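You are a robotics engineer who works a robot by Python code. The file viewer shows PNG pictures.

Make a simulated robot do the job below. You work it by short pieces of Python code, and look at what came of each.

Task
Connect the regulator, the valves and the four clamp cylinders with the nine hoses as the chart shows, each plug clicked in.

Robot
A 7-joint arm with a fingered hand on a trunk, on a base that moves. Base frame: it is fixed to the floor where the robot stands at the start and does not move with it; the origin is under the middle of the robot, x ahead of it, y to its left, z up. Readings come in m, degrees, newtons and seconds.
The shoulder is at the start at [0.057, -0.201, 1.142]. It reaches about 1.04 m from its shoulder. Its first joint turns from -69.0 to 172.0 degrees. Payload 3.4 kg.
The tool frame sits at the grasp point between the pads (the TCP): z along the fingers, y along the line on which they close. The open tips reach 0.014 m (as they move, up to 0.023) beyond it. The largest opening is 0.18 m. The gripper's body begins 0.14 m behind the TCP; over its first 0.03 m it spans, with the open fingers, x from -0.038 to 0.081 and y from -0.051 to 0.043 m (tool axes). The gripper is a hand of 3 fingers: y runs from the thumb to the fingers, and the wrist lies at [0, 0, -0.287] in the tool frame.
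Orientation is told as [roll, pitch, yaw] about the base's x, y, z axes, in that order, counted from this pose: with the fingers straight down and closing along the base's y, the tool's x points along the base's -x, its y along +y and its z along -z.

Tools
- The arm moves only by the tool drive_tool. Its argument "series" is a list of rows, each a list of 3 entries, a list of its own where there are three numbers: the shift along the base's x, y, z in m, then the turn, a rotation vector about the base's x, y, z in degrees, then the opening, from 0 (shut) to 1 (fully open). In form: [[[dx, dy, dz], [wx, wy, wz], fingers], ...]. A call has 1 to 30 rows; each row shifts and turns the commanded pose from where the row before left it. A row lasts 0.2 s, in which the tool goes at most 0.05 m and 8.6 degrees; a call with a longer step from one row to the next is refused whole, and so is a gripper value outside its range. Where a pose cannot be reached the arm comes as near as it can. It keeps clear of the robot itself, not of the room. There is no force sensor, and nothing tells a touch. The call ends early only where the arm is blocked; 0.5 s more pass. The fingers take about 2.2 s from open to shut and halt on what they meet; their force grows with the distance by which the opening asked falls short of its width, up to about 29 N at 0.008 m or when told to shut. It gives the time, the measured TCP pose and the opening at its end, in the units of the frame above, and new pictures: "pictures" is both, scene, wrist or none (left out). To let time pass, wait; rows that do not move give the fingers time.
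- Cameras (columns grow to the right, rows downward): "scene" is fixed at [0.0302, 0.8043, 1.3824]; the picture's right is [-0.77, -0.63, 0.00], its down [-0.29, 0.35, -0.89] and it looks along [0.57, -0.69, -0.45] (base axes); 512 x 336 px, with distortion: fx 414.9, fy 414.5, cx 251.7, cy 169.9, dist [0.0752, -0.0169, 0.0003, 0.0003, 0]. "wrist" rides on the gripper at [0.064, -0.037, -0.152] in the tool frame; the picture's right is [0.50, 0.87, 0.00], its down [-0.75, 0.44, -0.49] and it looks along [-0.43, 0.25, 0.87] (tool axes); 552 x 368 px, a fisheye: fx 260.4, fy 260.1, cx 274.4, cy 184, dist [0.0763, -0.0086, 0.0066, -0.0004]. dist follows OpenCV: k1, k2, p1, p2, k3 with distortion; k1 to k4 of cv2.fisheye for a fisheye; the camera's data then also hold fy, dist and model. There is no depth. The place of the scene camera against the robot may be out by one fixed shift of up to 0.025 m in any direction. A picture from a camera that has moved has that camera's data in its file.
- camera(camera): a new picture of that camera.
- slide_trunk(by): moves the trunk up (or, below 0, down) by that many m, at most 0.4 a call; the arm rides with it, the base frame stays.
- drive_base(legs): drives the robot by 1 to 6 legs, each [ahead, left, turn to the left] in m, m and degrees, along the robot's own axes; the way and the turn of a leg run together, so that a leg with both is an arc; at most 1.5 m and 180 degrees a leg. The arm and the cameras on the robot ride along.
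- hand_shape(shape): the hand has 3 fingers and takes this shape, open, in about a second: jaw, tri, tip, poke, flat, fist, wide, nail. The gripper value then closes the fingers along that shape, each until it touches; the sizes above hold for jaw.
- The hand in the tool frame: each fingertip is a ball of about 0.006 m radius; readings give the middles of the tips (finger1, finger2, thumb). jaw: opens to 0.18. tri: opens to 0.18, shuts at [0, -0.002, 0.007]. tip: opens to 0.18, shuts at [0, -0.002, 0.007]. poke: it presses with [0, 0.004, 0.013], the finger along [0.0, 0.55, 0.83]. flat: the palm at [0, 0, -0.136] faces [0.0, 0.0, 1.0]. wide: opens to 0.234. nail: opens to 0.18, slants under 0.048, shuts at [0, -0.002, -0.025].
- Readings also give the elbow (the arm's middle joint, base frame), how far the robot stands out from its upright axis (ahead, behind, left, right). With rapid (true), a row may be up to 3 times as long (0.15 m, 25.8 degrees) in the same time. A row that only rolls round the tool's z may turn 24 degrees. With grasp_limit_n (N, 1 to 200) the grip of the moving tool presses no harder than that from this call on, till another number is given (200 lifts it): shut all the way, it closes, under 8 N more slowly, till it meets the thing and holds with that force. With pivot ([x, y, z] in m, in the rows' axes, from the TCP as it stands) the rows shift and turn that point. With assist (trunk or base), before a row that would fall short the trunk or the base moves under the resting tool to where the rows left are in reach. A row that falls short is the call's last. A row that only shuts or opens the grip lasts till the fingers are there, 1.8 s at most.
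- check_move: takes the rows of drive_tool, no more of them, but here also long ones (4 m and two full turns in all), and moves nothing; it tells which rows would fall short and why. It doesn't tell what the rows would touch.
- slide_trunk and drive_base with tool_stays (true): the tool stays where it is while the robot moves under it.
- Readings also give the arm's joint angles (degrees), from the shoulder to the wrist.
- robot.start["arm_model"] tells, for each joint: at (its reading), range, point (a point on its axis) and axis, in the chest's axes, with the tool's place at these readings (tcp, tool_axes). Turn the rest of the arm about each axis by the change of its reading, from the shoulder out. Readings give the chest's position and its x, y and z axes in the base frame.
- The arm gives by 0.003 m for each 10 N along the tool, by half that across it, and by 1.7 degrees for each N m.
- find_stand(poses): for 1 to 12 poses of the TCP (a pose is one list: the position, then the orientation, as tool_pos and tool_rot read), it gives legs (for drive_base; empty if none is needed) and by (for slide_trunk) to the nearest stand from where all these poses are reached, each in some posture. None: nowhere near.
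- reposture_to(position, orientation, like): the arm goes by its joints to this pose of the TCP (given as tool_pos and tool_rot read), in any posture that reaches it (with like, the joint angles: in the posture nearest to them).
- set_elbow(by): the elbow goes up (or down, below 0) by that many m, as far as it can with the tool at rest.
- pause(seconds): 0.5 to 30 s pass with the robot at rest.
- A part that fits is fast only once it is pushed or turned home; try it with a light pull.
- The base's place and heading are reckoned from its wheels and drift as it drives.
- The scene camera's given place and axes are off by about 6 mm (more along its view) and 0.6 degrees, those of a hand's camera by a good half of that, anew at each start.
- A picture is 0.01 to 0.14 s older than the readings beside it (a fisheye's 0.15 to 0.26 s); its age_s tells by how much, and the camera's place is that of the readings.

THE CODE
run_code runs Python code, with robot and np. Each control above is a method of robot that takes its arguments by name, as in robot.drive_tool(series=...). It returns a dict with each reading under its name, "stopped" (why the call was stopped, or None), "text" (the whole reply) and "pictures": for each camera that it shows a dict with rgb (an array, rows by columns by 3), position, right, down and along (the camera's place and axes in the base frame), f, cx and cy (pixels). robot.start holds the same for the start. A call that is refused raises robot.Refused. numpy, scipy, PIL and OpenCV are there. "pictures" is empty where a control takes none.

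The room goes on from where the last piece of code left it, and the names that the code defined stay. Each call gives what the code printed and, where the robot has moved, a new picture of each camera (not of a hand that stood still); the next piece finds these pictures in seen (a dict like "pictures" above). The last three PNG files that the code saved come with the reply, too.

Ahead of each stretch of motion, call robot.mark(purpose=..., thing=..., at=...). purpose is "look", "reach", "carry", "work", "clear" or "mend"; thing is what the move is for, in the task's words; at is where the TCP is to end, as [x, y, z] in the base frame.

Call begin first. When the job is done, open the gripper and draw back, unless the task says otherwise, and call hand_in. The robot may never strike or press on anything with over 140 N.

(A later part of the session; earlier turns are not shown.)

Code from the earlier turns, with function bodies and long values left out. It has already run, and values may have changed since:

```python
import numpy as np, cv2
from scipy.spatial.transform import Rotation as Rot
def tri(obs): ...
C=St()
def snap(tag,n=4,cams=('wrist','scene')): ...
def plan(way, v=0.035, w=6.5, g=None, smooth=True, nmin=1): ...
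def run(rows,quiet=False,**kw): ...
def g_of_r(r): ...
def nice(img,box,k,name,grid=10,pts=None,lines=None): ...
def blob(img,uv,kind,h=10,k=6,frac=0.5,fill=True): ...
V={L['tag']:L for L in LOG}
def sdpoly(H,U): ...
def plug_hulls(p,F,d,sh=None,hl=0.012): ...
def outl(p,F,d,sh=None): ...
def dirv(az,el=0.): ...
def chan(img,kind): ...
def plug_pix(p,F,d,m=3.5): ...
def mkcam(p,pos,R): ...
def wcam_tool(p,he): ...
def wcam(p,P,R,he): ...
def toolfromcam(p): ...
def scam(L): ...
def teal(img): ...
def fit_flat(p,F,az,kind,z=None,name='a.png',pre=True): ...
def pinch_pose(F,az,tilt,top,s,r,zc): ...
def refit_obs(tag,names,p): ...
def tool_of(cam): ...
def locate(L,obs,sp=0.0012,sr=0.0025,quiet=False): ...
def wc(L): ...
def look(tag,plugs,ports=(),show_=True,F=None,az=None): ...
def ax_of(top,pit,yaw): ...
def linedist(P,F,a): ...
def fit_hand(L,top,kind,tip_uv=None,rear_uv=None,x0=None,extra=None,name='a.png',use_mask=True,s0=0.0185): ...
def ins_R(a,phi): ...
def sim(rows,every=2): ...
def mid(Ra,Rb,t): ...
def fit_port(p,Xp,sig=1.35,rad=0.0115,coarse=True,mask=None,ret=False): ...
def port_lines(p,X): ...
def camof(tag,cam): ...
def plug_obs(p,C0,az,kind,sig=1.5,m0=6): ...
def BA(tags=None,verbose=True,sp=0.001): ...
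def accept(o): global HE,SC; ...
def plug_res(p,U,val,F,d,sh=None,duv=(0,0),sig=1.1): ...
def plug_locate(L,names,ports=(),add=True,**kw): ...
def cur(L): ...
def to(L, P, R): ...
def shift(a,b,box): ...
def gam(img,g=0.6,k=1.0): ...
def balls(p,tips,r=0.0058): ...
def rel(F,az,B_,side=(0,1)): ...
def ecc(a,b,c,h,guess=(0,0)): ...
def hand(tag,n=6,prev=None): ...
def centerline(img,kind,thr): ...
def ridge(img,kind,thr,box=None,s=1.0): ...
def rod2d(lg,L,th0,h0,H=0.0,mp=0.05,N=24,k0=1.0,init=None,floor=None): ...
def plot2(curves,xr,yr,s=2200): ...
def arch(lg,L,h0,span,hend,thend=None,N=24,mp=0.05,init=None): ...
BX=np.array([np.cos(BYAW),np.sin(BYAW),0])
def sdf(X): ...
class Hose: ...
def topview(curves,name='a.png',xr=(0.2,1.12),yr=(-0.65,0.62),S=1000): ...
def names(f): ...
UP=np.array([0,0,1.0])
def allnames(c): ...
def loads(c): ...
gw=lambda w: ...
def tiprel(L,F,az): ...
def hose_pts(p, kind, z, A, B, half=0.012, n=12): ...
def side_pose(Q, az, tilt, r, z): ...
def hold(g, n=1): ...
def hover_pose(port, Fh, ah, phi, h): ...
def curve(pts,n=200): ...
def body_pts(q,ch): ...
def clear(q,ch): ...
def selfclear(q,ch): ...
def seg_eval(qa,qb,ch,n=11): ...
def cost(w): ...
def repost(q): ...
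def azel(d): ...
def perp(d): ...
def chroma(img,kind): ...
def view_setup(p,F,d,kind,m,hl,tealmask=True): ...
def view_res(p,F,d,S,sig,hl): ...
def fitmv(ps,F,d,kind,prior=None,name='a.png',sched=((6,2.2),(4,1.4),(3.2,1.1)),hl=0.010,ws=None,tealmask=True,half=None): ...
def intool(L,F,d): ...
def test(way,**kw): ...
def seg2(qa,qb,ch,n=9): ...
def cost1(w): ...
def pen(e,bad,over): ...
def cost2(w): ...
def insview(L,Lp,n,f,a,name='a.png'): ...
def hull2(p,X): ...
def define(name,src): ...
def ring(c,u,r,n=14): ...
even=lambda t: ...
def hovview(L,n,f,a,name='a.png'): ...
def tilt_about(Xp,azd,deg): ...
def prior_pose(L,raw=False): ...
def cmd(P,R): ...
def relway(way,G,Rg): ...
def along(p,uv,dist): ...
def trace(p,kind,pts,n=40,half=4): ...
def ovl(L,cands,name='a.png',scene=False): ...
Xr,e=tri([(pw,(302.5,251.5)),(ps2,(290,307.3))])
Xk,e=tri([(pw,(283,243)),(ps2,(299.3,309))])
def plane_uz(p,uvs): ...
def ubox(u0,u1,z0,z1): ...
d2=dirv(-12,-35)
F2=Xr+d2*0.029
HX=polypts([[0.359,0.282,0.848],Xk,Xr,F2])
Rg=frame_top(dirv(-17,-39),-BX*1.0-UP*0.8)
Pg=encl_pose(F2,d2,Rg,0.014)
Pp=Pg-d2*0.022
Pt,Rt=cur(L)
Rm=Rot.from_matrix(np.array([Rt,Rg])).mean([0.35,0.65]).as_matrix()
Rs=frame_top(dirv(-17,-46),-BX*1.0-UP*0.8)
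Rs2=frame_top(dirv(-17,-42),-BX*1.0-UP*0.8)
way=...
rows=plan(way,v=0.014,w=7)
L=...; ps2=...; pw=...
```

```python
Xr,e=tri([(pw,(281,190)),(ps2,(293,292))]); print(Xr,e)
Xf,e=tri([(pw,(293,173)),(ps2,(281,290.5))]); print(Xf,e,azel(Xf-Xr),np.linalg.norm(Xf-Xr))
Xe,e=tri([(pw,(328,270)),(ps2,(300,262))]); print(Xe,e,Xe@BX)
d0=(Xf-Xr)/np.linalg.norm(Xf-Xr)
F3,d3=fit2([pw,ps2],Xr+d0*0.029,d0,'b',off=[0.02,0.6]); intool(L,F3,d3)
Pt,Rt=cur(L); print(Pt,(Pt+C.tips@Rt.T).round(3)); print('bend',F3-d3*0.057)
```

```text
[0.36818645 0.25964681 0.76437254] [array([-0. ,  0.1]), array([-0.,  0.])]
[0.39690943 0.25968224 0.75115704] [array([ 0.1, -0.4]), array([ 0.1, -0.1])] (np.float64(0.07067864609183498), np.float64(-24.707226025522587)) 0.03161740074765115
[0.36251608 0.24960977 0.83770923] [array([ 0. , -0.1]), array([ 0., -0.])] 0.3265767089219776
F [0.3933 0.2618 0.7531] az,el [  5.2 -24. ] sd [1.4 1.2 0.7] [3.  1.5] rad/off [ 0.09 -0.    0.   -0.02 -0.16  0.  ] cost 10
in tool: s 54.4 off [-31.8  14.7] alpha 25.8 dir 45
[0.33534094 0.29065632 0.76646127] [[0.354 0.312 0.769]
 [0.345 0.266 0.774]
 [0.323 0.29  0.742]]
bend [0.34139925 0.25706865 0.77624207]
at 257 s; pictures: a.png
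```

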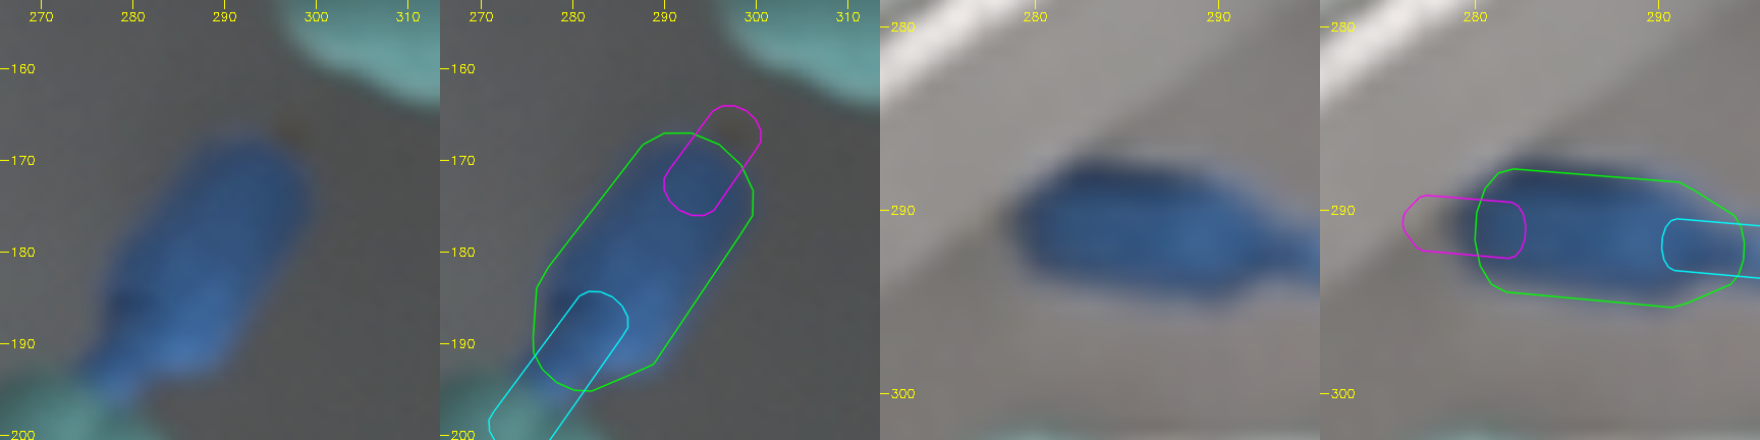

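```python
HX=polypts([Xe,F3-d3*0.057+[-0.005,0.004,0],F3-d3*0.029+[-0.005,0.004,0],F3+[-0.005,0.004,0]])
for az,el in ((-20,-47),(-22,-52),(-25,-56)):
    Rs=frame_top(dirv(az,el),-BX*1.0-UP*0.8)
    way=[cmd(np.array([0.308,0.287,0.775]),Rs)+(0.25,),cmd(np.array([0.310,0.264,0.775]),Rs)+(0.27,)]
    rows=plan(way,v=0.013,w=5); k,t=ok(rows); print(az,el,k,t[:120],pathclear(rows,HX))
    if k: break
for az in (-28,-20,-12):
  for el in (-34,-40,-46):
    z=dirv(az,el); Rg=frame_top(z,-BX*1.0-UP*0.8); dd=dirv(0,-28); Pg=encl_pose(F3+[-0.006,0.003,-0.002],dd,Rg,0.014)
    k,t=ok(plan(way+[cmd(Pg-dd*0.02,Rg)+(0.2,),cmd(Pg,Rg)+(0.2,)],v=0.02,w=6.5)); print(az,el,'mis %.0f'%np.degrees(np.arccos(z@dd)),'clear %.0f'%(1e3*fclear(Pg,Rg,0.021)),k,'' if k else t[18:100])
```

```text
-20 -47 False would fall short: row 4, 5 (row 4: the arm would meet the robot's body; short by 0.01 m and 0.0 degrees; another posture [(-11, 16), (-7, 20), (0, 26), (9, 30), (15, 29), (16, 28)]
-22 -52 True every row is in reach
fingertips at the last pose, as now bent (base frame): [[0.329, 0.277, 0.771], [0.319, 0.231, 0.77 [(-11, 16), (-7, 19), (0, 24), (8, 27), (15, 26), (15, 24)]
-28 -34 mis 25 clear -3 False row 6 (row 6: the arm would meet the robot's body; short by 0.013 m and 5.0 degree
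-28 -40 mis 26 clear -7 True 
-28 -46 mis 28 clear -11 True 
-20 -34 mis 18 clear -2 False row 6 (row 6: the arm would meet the robot's body; short by 0.009 m and 4.0 degree
-20 -40 mis 20 clear -5 True 
-20 -46 mis 24 clear -10 True 
-12 -34 mis 12 clear 1 False row 6, 7 (row 6: the arm would meet the robot's body; short by 0.014 m and 6.0 deg
-12 -40 mis 16 clear -4 True 
-12 -46 mis 20 clear -10 True
at 257 s; pictures: scene, wrist
```

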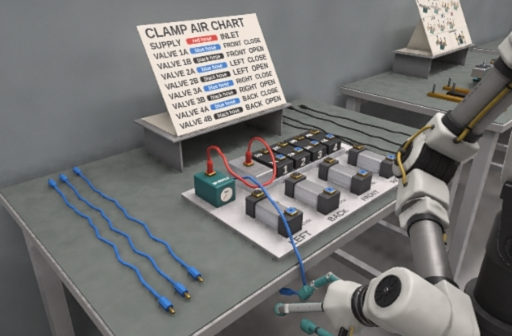

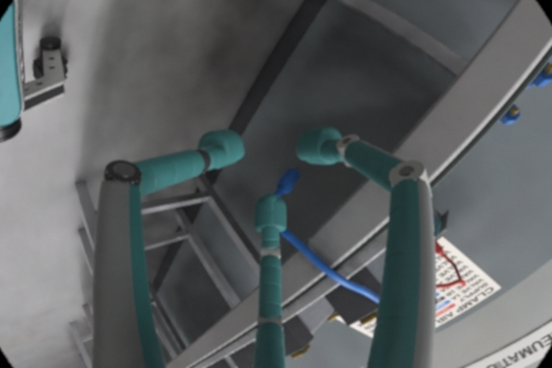

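```python
Rs=frame_top(dirv(-24,-51),-BX*1.0-UP*0.8)
way=[cmd(np.array([0.308,0.287,0.775]),Rs)+(0.25,),cmd(np.array([0.310,0.266,0.772]),Rs)+(0.27,)]
if mv(way,v=0.013,w=5):
    L=still('g4'); pw=wc(L); ps2=scam2(L)
    nice(gam(pw['rgb'],0.6,1.2),(230,130,350,290),6,'b.png',10)
    nice(gam(ps2['rgb'],0.8,1.1),(265,250,345,330),12,'c.png',10)
```

```text
t 259.2 stopped None pos [0.3096, 0.2596, 0.7685] rot [38.4, -7.8, -103.7] w 0.0479 | err mm [-0.5  0.7 -1.3] deg [ 0.17 -0.14  0.23]
   q [21.3, 7.2, -105.3, 103.8, -13.9, -114.6, 109.7] elbow [0.1808, -0.0271, 0.981] tip r [29.9 31.  30.2] z [6.8 6.8 6.6]
cap shift [-0.84 -4.11] rms 0.26
at 259 s; pictures: scene, wrist, b.png, c.png
```

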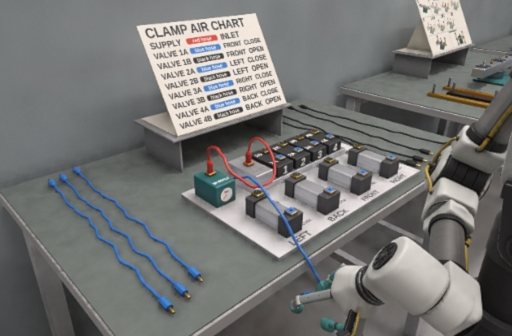

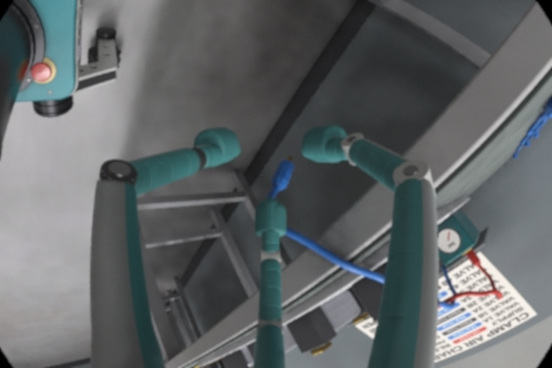

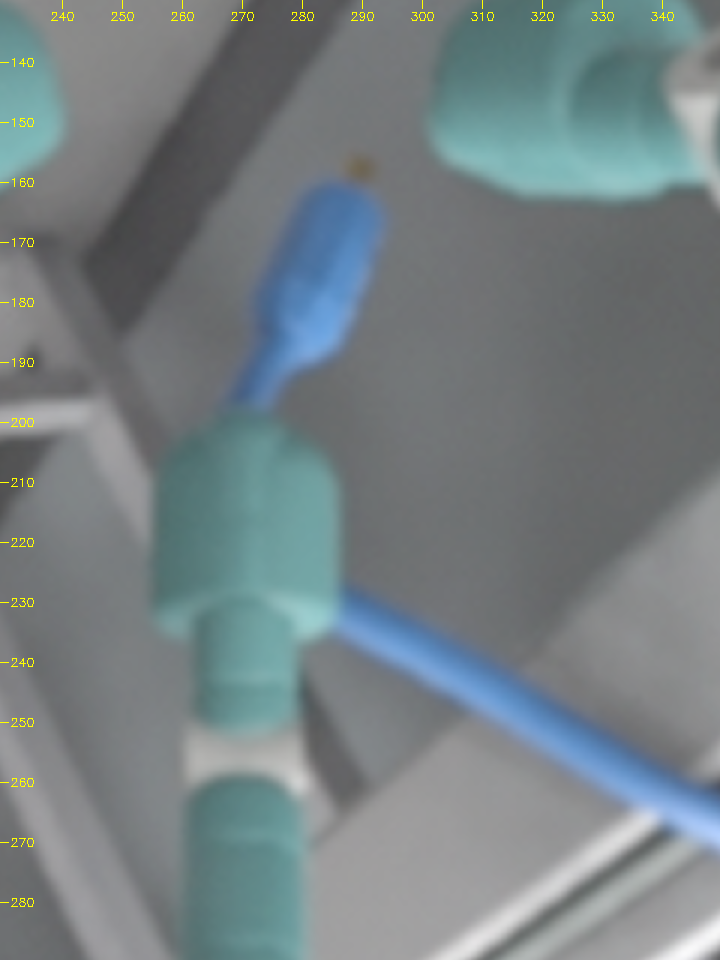

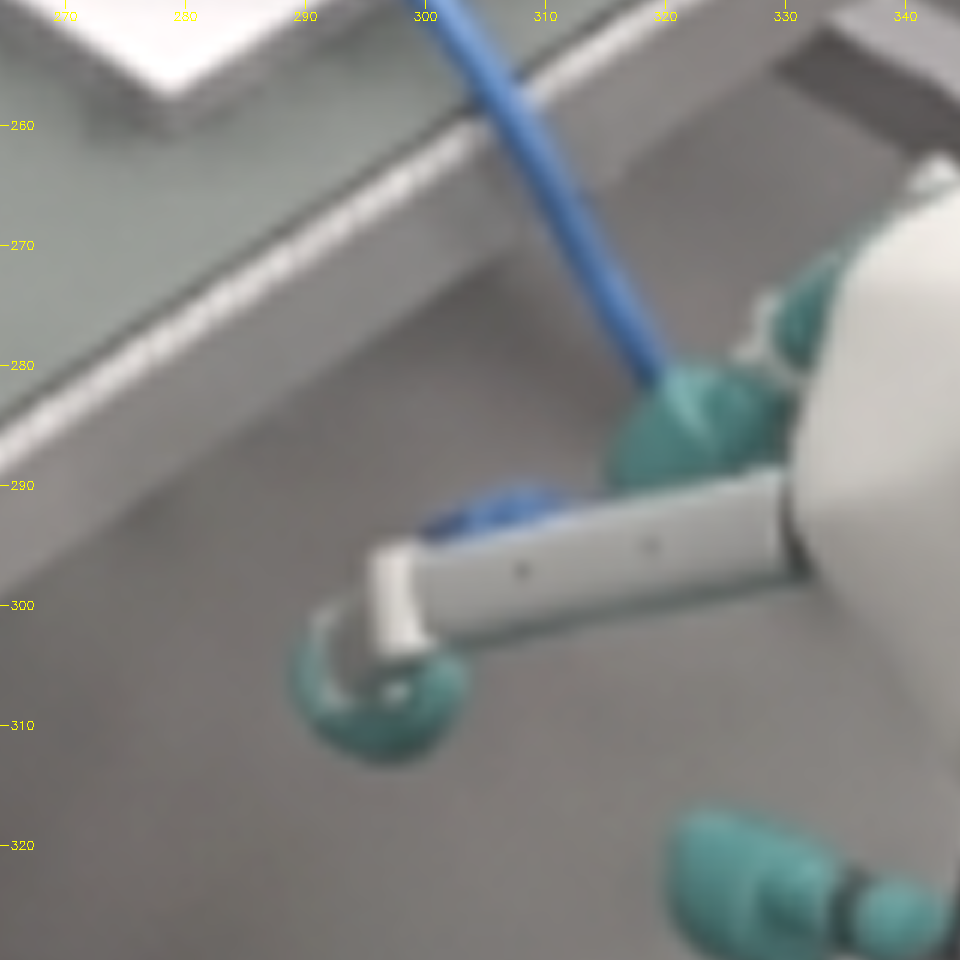

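```python
Xr,e=tri([(pw,(277,187)),(ps2,(312,292))]); print(Xr,e)
Xe,e=tri([(pw,(338,262)),(ps2,(307,258.5))]); print(Xe,e,Xe@BX)
Xm,e=tri([(pw,(287,231)),(ps2,(319,281))]); print(Xm,e)
F3,d3=fit2([pw,ps2],Xr+dirv(5,-35)*0.029,dirv(5,-35),'b',off=[0.02,0.6],ws=[1,0.4],prior=lambda F,d:(F-d*0.029-Xr)/0.003); intool(L,F3,d3)
Pt,Rt=cur(L); print(Pt,(Pt+C.tips@Rt.T).round(3)); print('bend',F3-d3*0.057)
```

```text
[0.33917503 0.23409697 0.75989547] [array([-0.4,  0.7]), array([-0.3,  0.2])]
[0.35681208 0.23060536 0.83486802] [array([ 0.8, -1.1]), array([ 0.5, -0.2])] 0.3234191744008449
[0.32392774 0.23614274 0.80001569] [array([ 0.4, -0.5]), array([ 0.2, -0.1])]
F [0.3605 0.2373 0.74  ] az,el [  9.6 -43.6] sd [1.3 1.2 1. ] [1.6 0.8] rad/off [ 0.14 -0.   -0.   -0.1   0.01 -0.52] cost 34
in tool: s 57.7 off [-34.3  16.4] alpha 23.4 dir 18
[0.31100963 0.26706818 0.77043908] [[0.332 0.289 0.77 ]
 [0.32  0.238 0.778]
 [0.291 0.268 0.747]]
bend [0.31977374 0.23039374 0.77931405]
at 259 s; pictures: a.png
```

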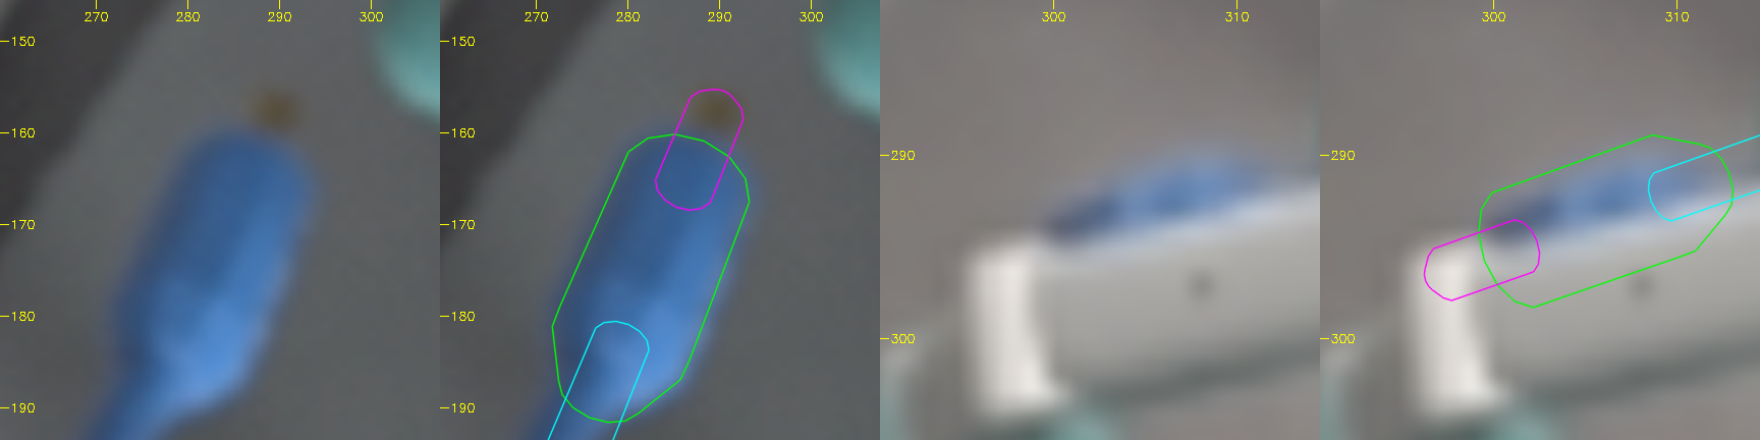

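```python
Rs=frame_top(dirv(-20,-62),-BX*1.0-UP*0.8); Rs2=frame_top(dirv(-15,-74),-BX*1.0-UP*0.8)
way=[cmd(np.array([0.285,0.305,0.785]),Rs)+(0.27,),cmd(np.array([0.258,0.295,0.83]),Rs2)+(0.27,)]
if mv(way,v=0.018,w=5):
    L=still('g5'); pw=wc(L); ps2=scam2(L)
    nice(gam(pw['rgb'],0.6,1.2),(200,100,380,300),5,'b.png',10)
    nice(gam(ps2['rgb'],0.8,1.1),(270,220,380,336),8,'c.png',10)
```

```text
NOT RUN: would fall short: row 5, 6, 7 (row 5: the arm would meet the robot's body; short by 0.005 m and 1.0 degrees; another posture of the arm reaches the last pose; with assist the robot looks for a place from which the rows are in reach)
fingertips at the last pose, as now bent (base frame): [[0.278, 0.311, 0.823], [0.269, 0.258, 0.824], [0.231, 0.291, 0.811]]
at 259 s; pictures: scene, wrist
```

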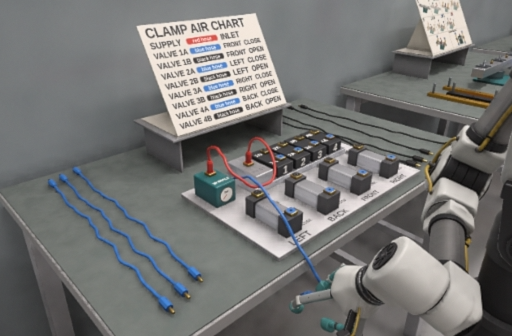

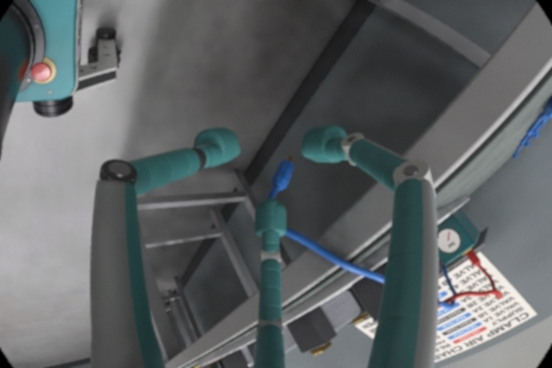

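```python
for e1,e2,x2 in ((-66,-82,0.262),(-70,-86,0.262),(-70,-89,0.268)):
    Rs=frame_top(dirv(-20,e1),-BX*1.0-UP*0.8); Rs2=frame_top(dirv(-15,e2),-BX*1.0-UP*0.8)
    way=[cmd(np.array([0.288,0.305,0.785]),Rs)+(0.27,),cmd(np.array([x2,0.295,0.825]),Rs2)+(0.27,)]
    k,t=ok(plan(way,v=0.018,w=6)); print(e1,e2,k,t[:150])
    if k: break
if k and mv(way,v=0.018,w=6):
    L=still('g5'); pw=wc(L); ps2=scam2(L)
    nice(gam(pw['rgb'],0.6,1.2),(200,100,380,300),5,'b.png',10)
    nice(gam(ps2['rgb'],0.8,1.1),(270,220,380,336),8,'c.png',10)
```

```text
-66 -82 True every row is in reach
fingertips at the last pose, as now bent (base frame): [[0.281, 0.311, 0.816], [0.273, 0.259, 0.817], [0.233, 0.292, 0.81]]
t 261.0 stopped None pos [0.2606, 0.2859, 0.821] rot [8.1, -0.5, -98.4] w 0.048 | err mm [-1.5 -1.9 -1.8] deg [ 0.41 -0.22 -0.18]
   q [23.7, 10.6, -90.3, 124.7, 17.2, -114.9, 105.3] elbow [0.2016, -0.0465, 0.9905] tip r [29.9 31.  30.2] z [6.8 6.8 6.6]
cap shift [-1.58 -3.82] rms 0.26
at 261 s; pictures: scene, wrist, b.png, c.png
```

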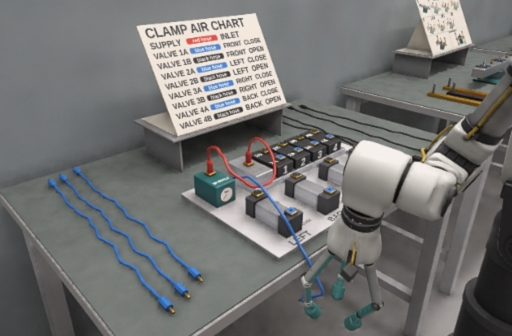

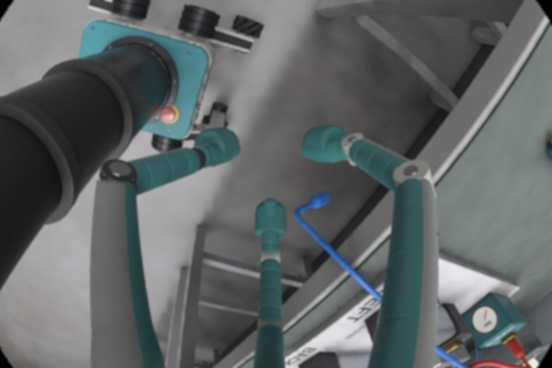

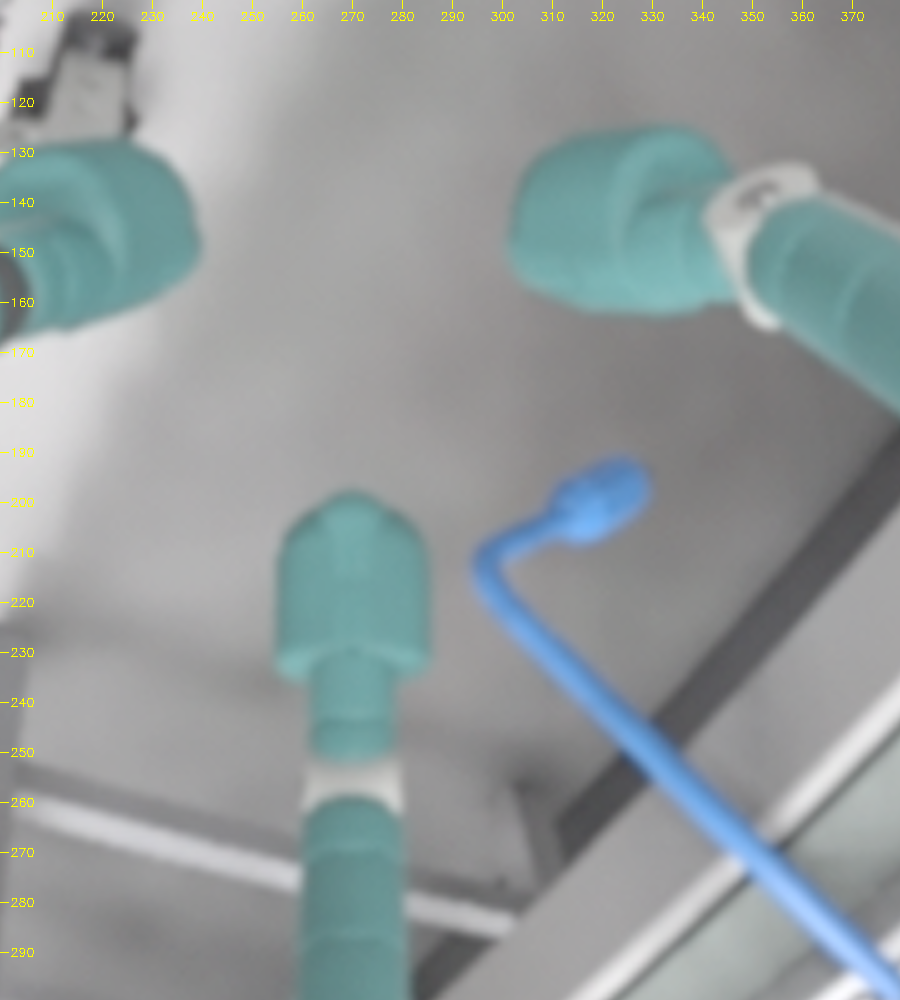

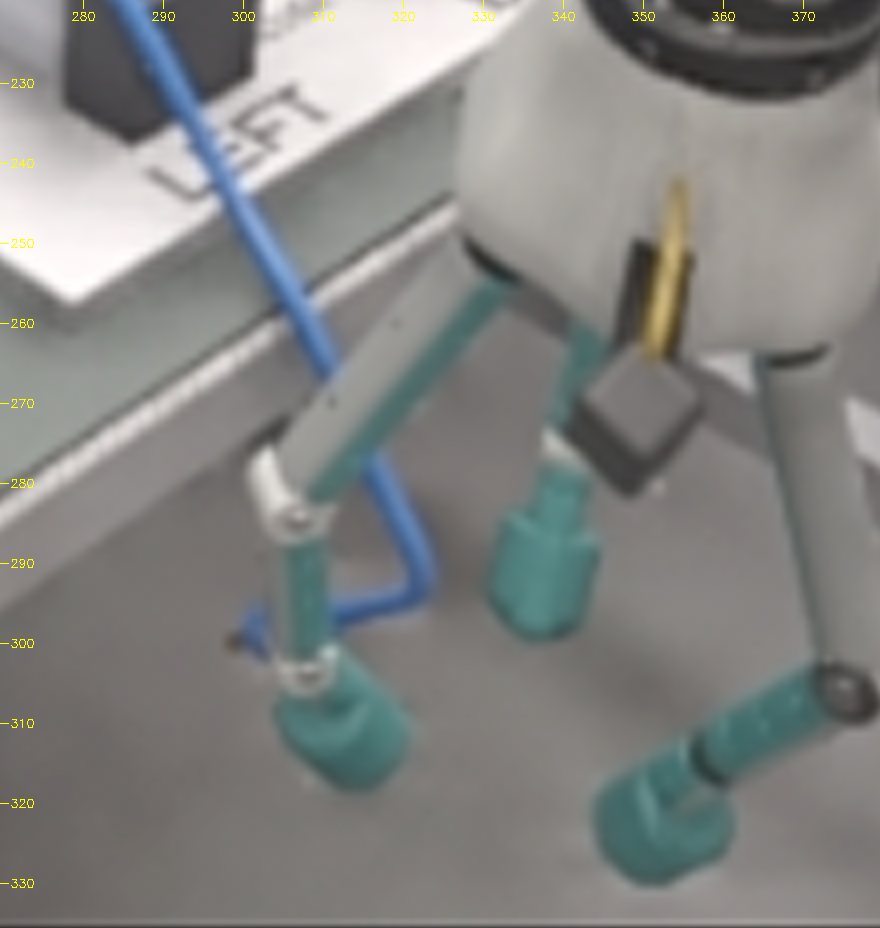

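```python
Xk,e=tri([(pw,(297,213)),(ps2,(322.5,293))]); print(Xk,e)
Xr,e=tri([(pw,(313,204)),(ps2,(312.5,296.5))]); print(Xr,e,azel(Xr-Xk),np.linalg.norm(Xr-Xk))
Xe,e=tri([(pw,(352,273)),(ps2,(306,257))]); print(Xe,e,Xe@BX,azel(Xk-Xe))
d0=(Xr-Xk)/np.linalg.norm(Xr-Xk)
F3,d3=fit2([pw,ps2],Xr+d0*0.029,d0,'b',off=[0.02,0.6],ws=[1,0.6],prior=lambda F,d:(F-d*0.029-Xr)/0.002); intool(L,F3,d3)
```

```text
[0.31221112 0.23990611 0.78187634] [array([-1.4, -1.3]), array([-0.5, -0.9])]
[0.33089158 0.2449419  0.76606751] [array([-1.8, -2. ]), array([-0.6, -1.3])] (np.float64(15.086878326035892), np.float64(-39.25251058133051)) 0.024984753231683945
[0.35479503 0.2367525  0.84519317] [array([ 0.2, -1.4]), array([ 0.3, -0.6])] 0.32061193253208164 (np.float64(175.76460584009243), np.float64(-56.00449186473836))
F [0.3529 0.2438 0.7469] az,el [ -1.5 -44.9] sd [0.9 0.9 1.4] [2.  1.3] rad/off [ 0.06  0.    0.   -0.03  0.24  0.88] cost 16
in tool: s 103.5 off [-44.7  25.7] alpha 37.3 dir 81
at 261 s; pictures: a.png
```

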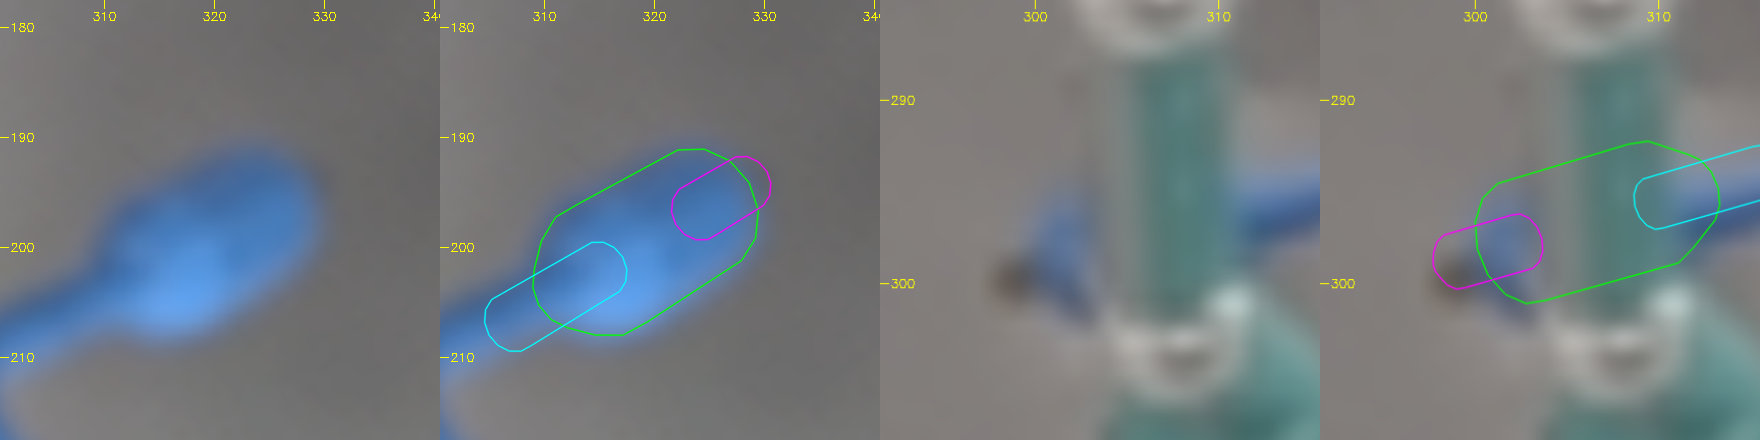

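```python
d3=dirv(3,-46); F3=np.array([0.3515,0.2445,0.7455]); HX=polypts([Xe,Xk,F3-d3*0.029,F3])
for az in (-22,-10,2):
  for el in (-50,-57,-64):
    z=dirv(az,el); Rg=frame_top(z,-BX*1.0-UP*0.8); Pg=encl_pose(F3,d3,Rg,0.014); Rs=frame_top(dirv(az,el-10),-BX*1.0-UP*0.8)
    way=[cmd(np.array([0.275,0.245,0.80]),frame_top(dirv(az,el-18),-BX*1.0-UP*0.8))+(0.25,),cmd(Pg-d3*0.04,Rs)+(0.22,),cmd(Pg,Rg)+(0.17,)]
    rows=plan(way,v=0.018,w=6); k,t=ok(rows); pc=np.array(pathclear(rows,HX)); print(az,el,'mis %.0f'%np.degrees(np.arccos(z@d3)),'clear',pc.min(0),k,'' if k else t[18:100])
```

```text
-22 -50 mis 17 clear [10 10] True 
-22 -57 mis 19 clear [10  4] True 
-22 -64 mis 23 clear [10 -1] True 
-10 -50 mis 10 clear [11 12] True 
-10 -57 mis 14 clear [11  7] True 
-10 -64 mis 19 clear [10  1] True 
2 -50 mis 4 clear [11 12] True 
2 -57 mis 11 clear [11  5] True 
2 -64 mis 18 clear [10 -1] True
at 261 s; pictures: scene, wrist
```

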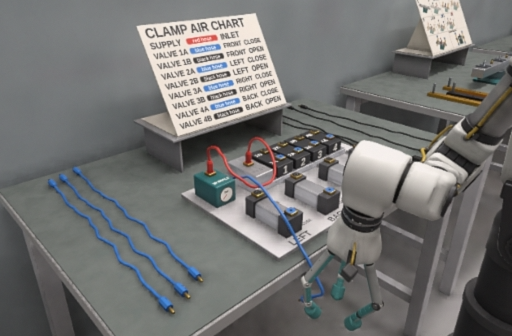

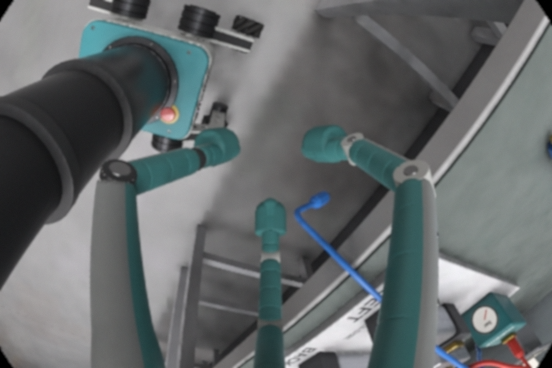

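```python
az,el=-6,-51; TD=-BX*1.0-UP*0.8
Rg=frame_top(dirv(az,el),TD); Pg=encl_pose(F3,d3,Rg,0.014); Rs=frame_top(dirv(az,el-10),TD)
way=[cmd(np.array([0.275,0.245,0.80]),frame_top(dirv(az,el-18),TD))+(0.25,),cmd(Pg-d3*0.04,Rs)+(0.22,),cmd(Pg-d3*0.008,Rg)+(0.18,)]
robot.mark(purpose='mend',thing='blue hose plug',at=cmd(Pg,Rg)[0].round(3).tolist())
if mv(way,v=0.018,w=6):
    L=still('g6'); pw=wc(L); ps2=scam2(L)
    F4,d4=fit2([pw,ps2],F3,d3,'b',off=[0.02,0.6],sched=((6,2.2),(4,1.4),(2.8,0.95))); intool(L,F4,d4)
```

```text
t 265.0 stopped None pos [0.3293, 0.2359, 0.7624] rot [39.0, 1.0, -96.6] w 0.0326 | err mm [-3.  -1.2 -1.8] deg [ 0.24 -0.03  0.25]
   q [54.1, 6.0, -138.2, 116.9, 8.2, -103.9, 145.5] elbow [0.3433, -0.0261, 1.0963] tip r [23.6 23.4 22.2] z [7.1 6.3 7. ]
cap shift [-0.52 -3.11] rms 0.38
F [0.3552 0.2407 0.74  ] az,el [  1.1 -43.8] sd [1.3 0.8 1.1] [1.4 0.8] rad/off [ 0.1  -0.   -0.    0.03 -0.16 -0.23] cost 25
in tool: s 28.1 off [-3.8  1. ] alpha 8.5 dir 54
at 265 s; pictures: scene, wrist, a.png
```

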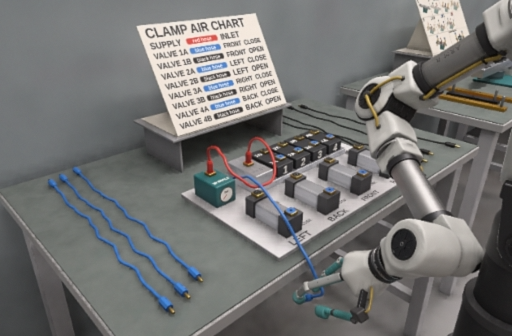

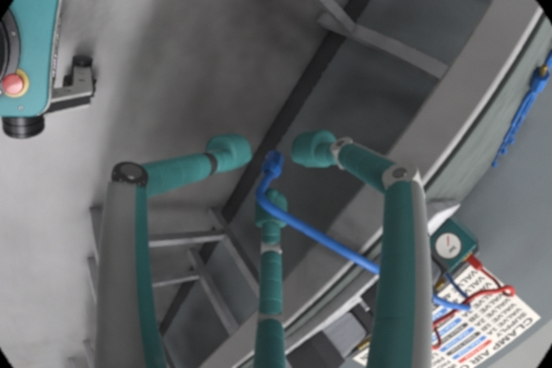

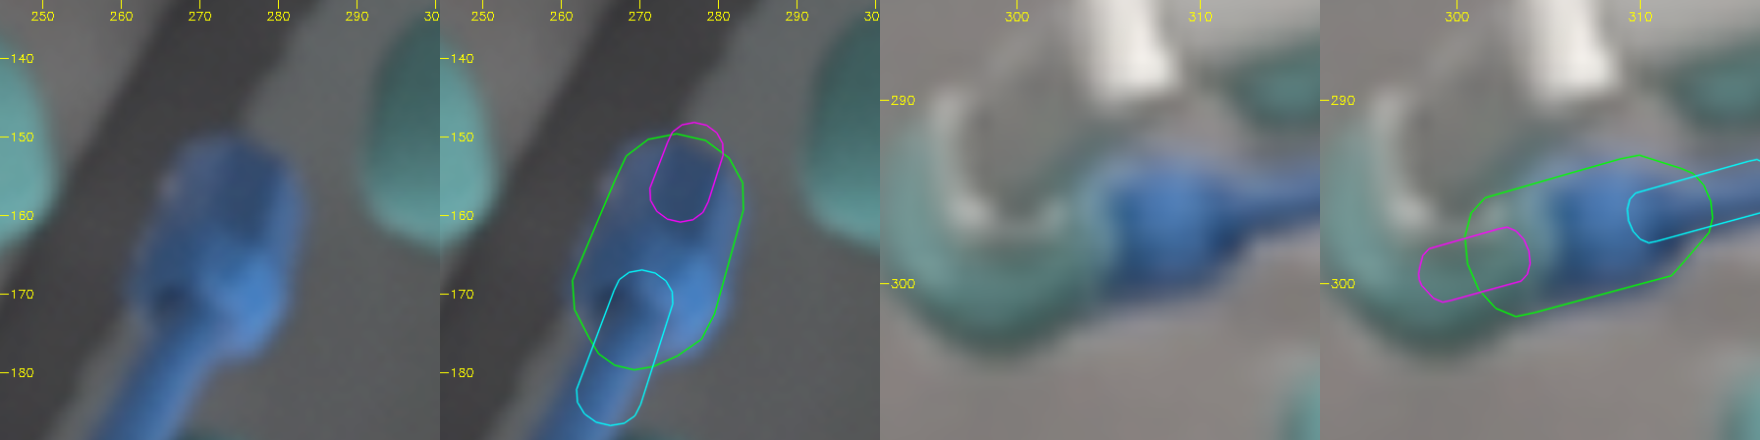

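```python
Pt,Rt=cur(L); Pn=encl_pose(F4,d4,Rt,0.0155); print(fclear(Pn,Rt,0.02),(Pn-Pt)*1e3)
Pc,Rc=to(L,Pn,Rt)
if mv([(Pc,Rc,g_of_r(0.019))],v=0.008,settle=0):
    run(hold(gw(0.012),4),grasp_limit_n=3)
    L=snap('g7',n=2); L['g']=C.g; V['g7']=L; print(C.tips*1e3)
    ovl(L,[fa(L,s,0,0) for s in (11,15)],scene=True)
```

```text
0.01199592049274137 [ 9.75047514 -3.71202473 -8.26545539]
t 265.9 stopped None pos [0.3409, 0.2338, 0.7533] rot [38.9, 1.0, -96.5] w 0.0257 | err mm [-1.2  0.4 -2.6] deg [0.25 0.07 0.36]
   q [52.1, 8.7, -135.8, 114.9, 5.3, -102.0, 141.7] elbow [0.336, -0.0427, 1.0869] tip r [15.9 16.4 17.6] z [6.  6.4 6. ]
t 267.5 stopped None pos [0.341, 0.2339, 0.7531] rot [38.9, 1.1, -96.6] w 0.0128 | err mm [-1.1  0.5 -2.8] deg [0.35 0.05 0.26]
   q [52.1, 8.6, -135.8, 114.9, 5.3, -102.0, 141.8] elbow [0.336, -0.0427, 1.0869] tip r [11.7 12.1 12.1] z [7.4 6.8 6.7]
[[  9.7   6.6   7.4]
 [-10.6   5.8   6.8]
 [ -0.2 -12.1   6.7]]
at 268 s; pictures: scene, wrist, a.png
```

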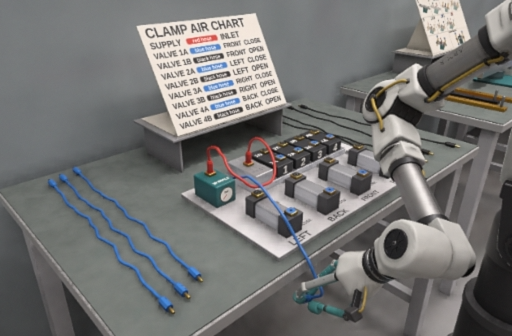

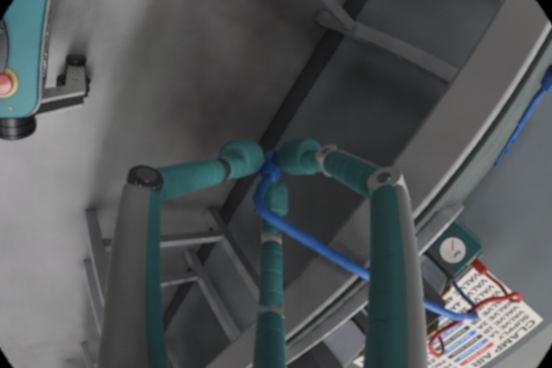

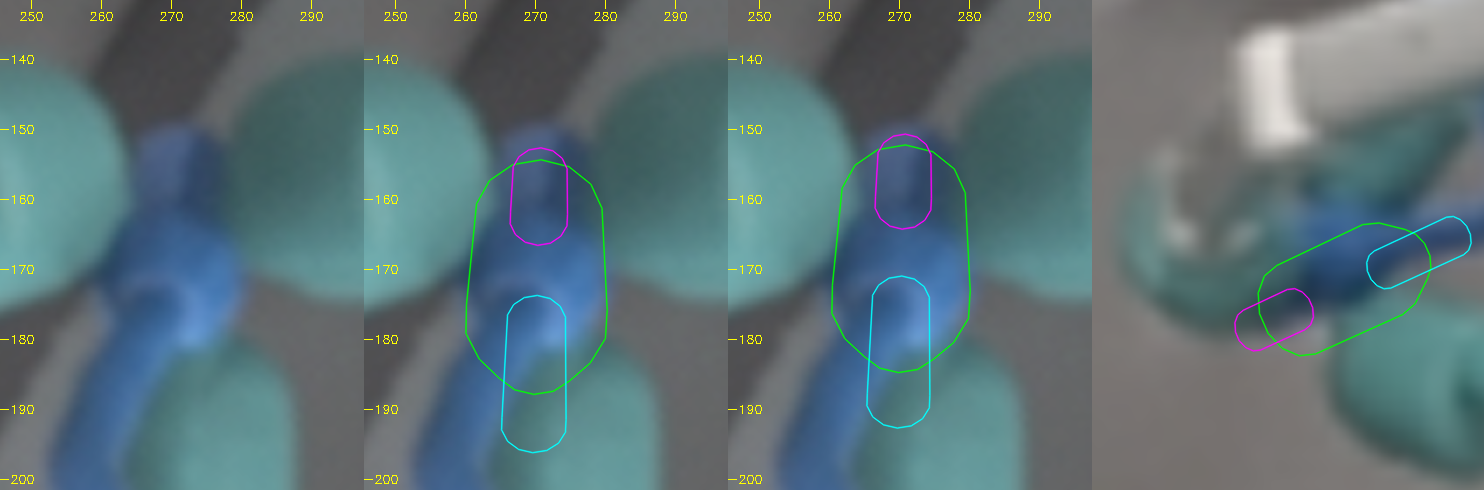

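```python
Pn=C.cp+C.cR@np.array([0,0,1.])*0.006; print(fclear(*uncmd(Pn,C.cR),0.016))
rows=hold(g_of_r(0.016),1)+[[((Pn-C.cp)/2).tolist(),[0,0,0],g_of_r(0.016)]]*2+hold(g_of_r(0.016),1)+hold(gw(0.011),4)
run(rows,grasp_limit_n=3)
L=snap('g8',n=2); L['g']=C.g; V['g8']=L; print(C.tips*1e3)
ovl(L,[fa(L,s,0,0) for s in (11,15)],scene=True)
```

```text
0.009734018086424065
t 270.3 stopped None pos [0.3453, 0.233, 0.748] rot [39.0, 1.0, -96.7] w 0.0145 | err mm [-0.6  0.  -3.3] deg [ 0.24 -0.03  0.15]
   q [49.8, 10.3, -133.5, 113.4, 3.0, -101.2, 138.7] elbow [0.3252, -0.0524, 1.0802] tip r [11.7 12.1 12.3] z [7.4 6.8 6.8]
[[  9.7   6.6   7.4]
 [-10.6   5.8   6.8]
 [  0.  -12.3   6.8]]
at 270 s; pictures: scene, wrist, a.png
```

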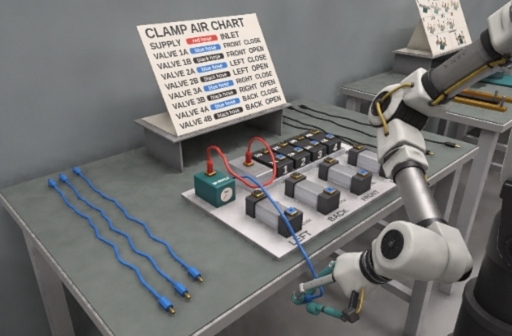

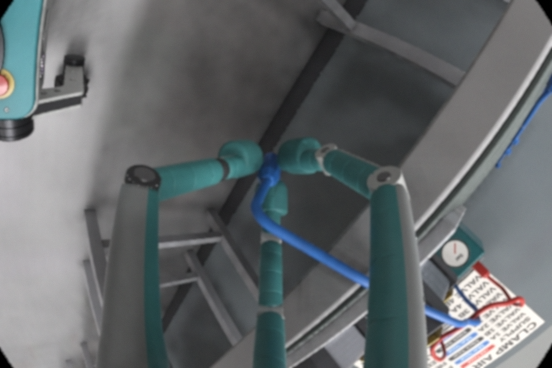

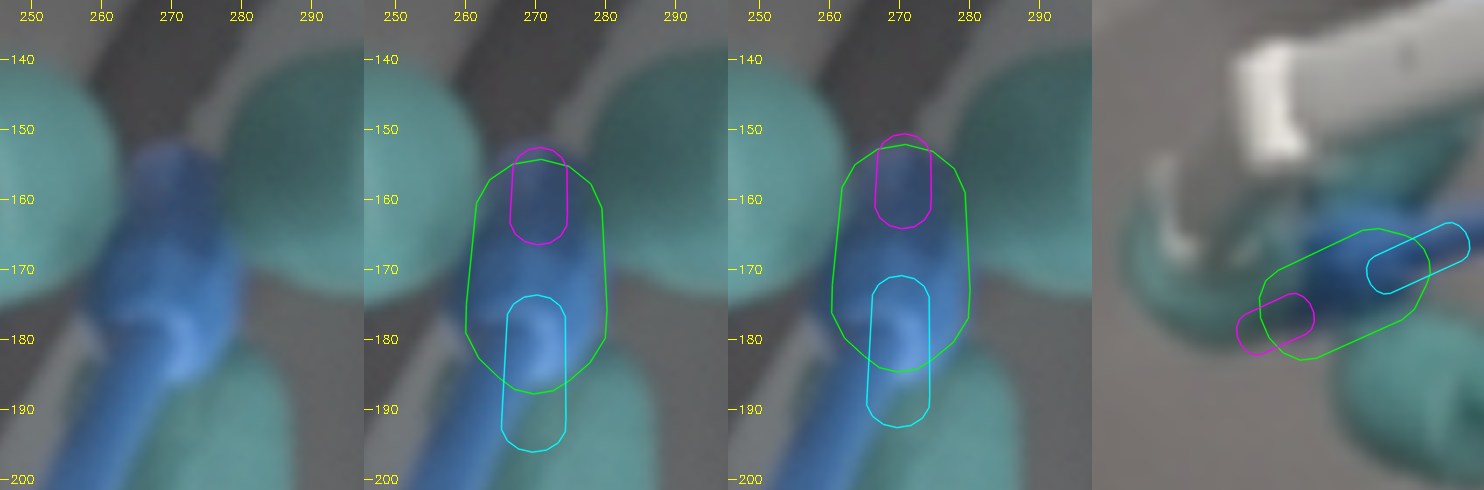

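```python
run(hold(0,3),grasp_limit_n=14)
define('spiral','''
def spiral(T=None):
    T=C.tips if T is None else T; a=(np.degrees(np.arctan2(T[:,1],T[:,0]))-[30,150,-90]+180)%360-180
    return 'tips r %s az off %s'%((np.hypot(T[:,0],T[:,1])*1e3).round(1),a.round(0))
''')
print(spiral())
L=snap('g9',n=2); L['g']=0; V['g9']=L
ovl(L,[fa(L,s,0,0) for s in (11,15)])
f,a=fa(L,14,10,0); Pt,Rt=cur(L)
way=[(Pt-Rt[:,2]*0.045,frame_top(dirv(-6,-60),TD)),(np.array([0.295,0.25,0.87]),insR(a,170)),(np.array([0.33,0.28,1.02]),insR(a,160)),(np.array([0.40,0.33,1.17]),insR(a,150))]
rows=plan2([cmd(P,R)+(0,) for P,R in way],box=3); print(len(rows),ok(rows)); testrows(rows,2); print([c[1] for c in pathclear(rows,HX)])
```

```text
t 271.3 stopped None pos [0.3453, 0.2331, 0.748] rot [39.0, 1.0, -96.7] w 0.0147 | err mm [-0.6  0.1 -3.3] deg [ 0.24 -0.03  0.15]
   q [49.8, 10.3, -133.5, 113.4, 3.0, -101.2, 138.7] elbow [0.324, -0.0546, 1.0797] tip r [10.7 10.4 11.4] z [5.6 5.8 6.2]
tips r [10.7 10.4 11.4] az off [ 4. -7. -1.]
15 (True, 'every row is in reach\nfingertips at the last pose, as now bent (base frame): [[0.41, 0.327, 1.161], [0.401, 0.312, 1.161], [0.391, 0.328, 1.158]]')
2 [0.33 0.23 0.77] [  51.   12. -130.  119.    8. -102.  137.] e 0.0 0.0 dq 4 clear -0.016
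4 [0.31 0.24 0.83] [  54.   15. -118.  131.   26. -102.  132.] e 0.1 0.0 dq 10 clear 0.004
6 [0.3  0.25 0.9 ] [  57.   16. -103.  137.   45. -107.  132.] e 0.1 0.0 dq 9 clear 0.043
8 [0.32 0.26 0.97] [  61.   12.  -91.  139.   59. -114.  138.] e 0.1 0.0 dq 7 clear 0.099
10 [0.34 0.28 1.05] [  72.    8.  -82.  136.   75. -115.  145.] e 0.1 0.0 dq 7 clear 0.144
12 [0.38 0.31 1.12] [  81.    4.  -76.  128.   86. -115.  147.] e 0.0 0.0 dq 5 clear 0.205
14 [0.4  0.32 1.16] [  87.    2.  -72.  121.   91. -115.  147.] e 0.0 0.0 dq 3 clear 0.250
15 [0.4  0.32 1.17] [  88.    2.  -72.  120.   92. -115.  147.] e 0.0 0.0 dq 1 clear 0.256
[14, 14, 15, 23, 32, 44, 61, 89, 119, 139, 164, 193, 225, 253, 270, 276]
at 271 s; pictures: scene, wrist, a.png
```

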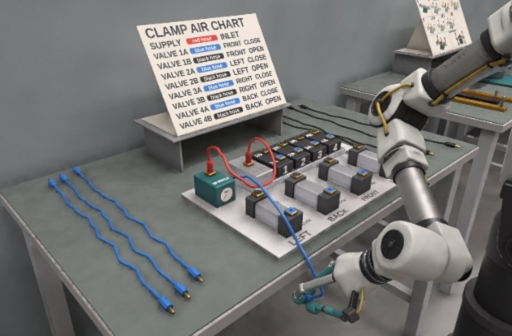

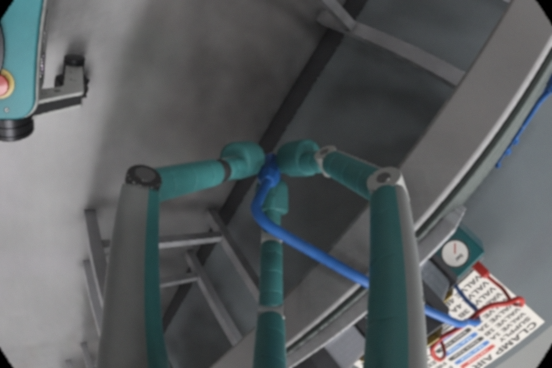

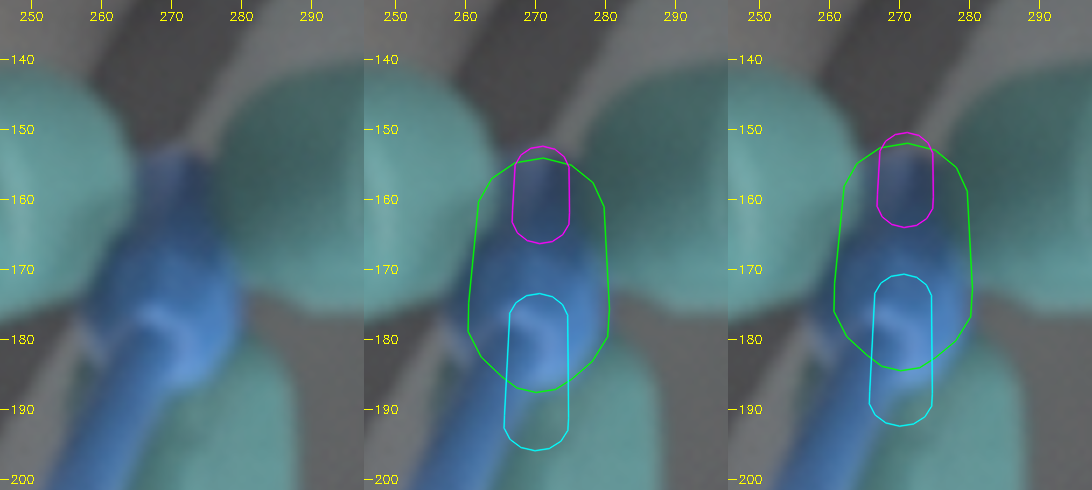

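```python
robot.mark(purpose='carry',thing='blue hose',at=[0.40,0.32,1.17])
run(rows); print(spiral())
L=snap('h1',n=1); L['g']=0; V['h1']=L
ovl(L,[fa(L,14,0,0),fa(L,14,15,0)])
nice(gam(scam(L)['rgb'],0.8,1.1),(170,40,340,260),5,'b.png',20)
```

```text
t 274.8 stopped None pos [0.3999, 0.3215, 1.1672] rot [9.7, 0.1, -119.9] w 0.0144 | err mm [-0.1 -1.5 -0.6] deg [0.24 0.21 0.01]
   q [104.8, 5.4, -83.9, 120.9, 100.6, -97.0, 145.5] elbow [0.4211, -0.0159, 1.4441] tip r [10.4 10.  11.4] z [6.6 5.7 6.2]
tips r [10.4 10.  11.4] az off [ 0.  5. -1.]
at 275 s; pictures: scene, wrist, a.png, b.png
```

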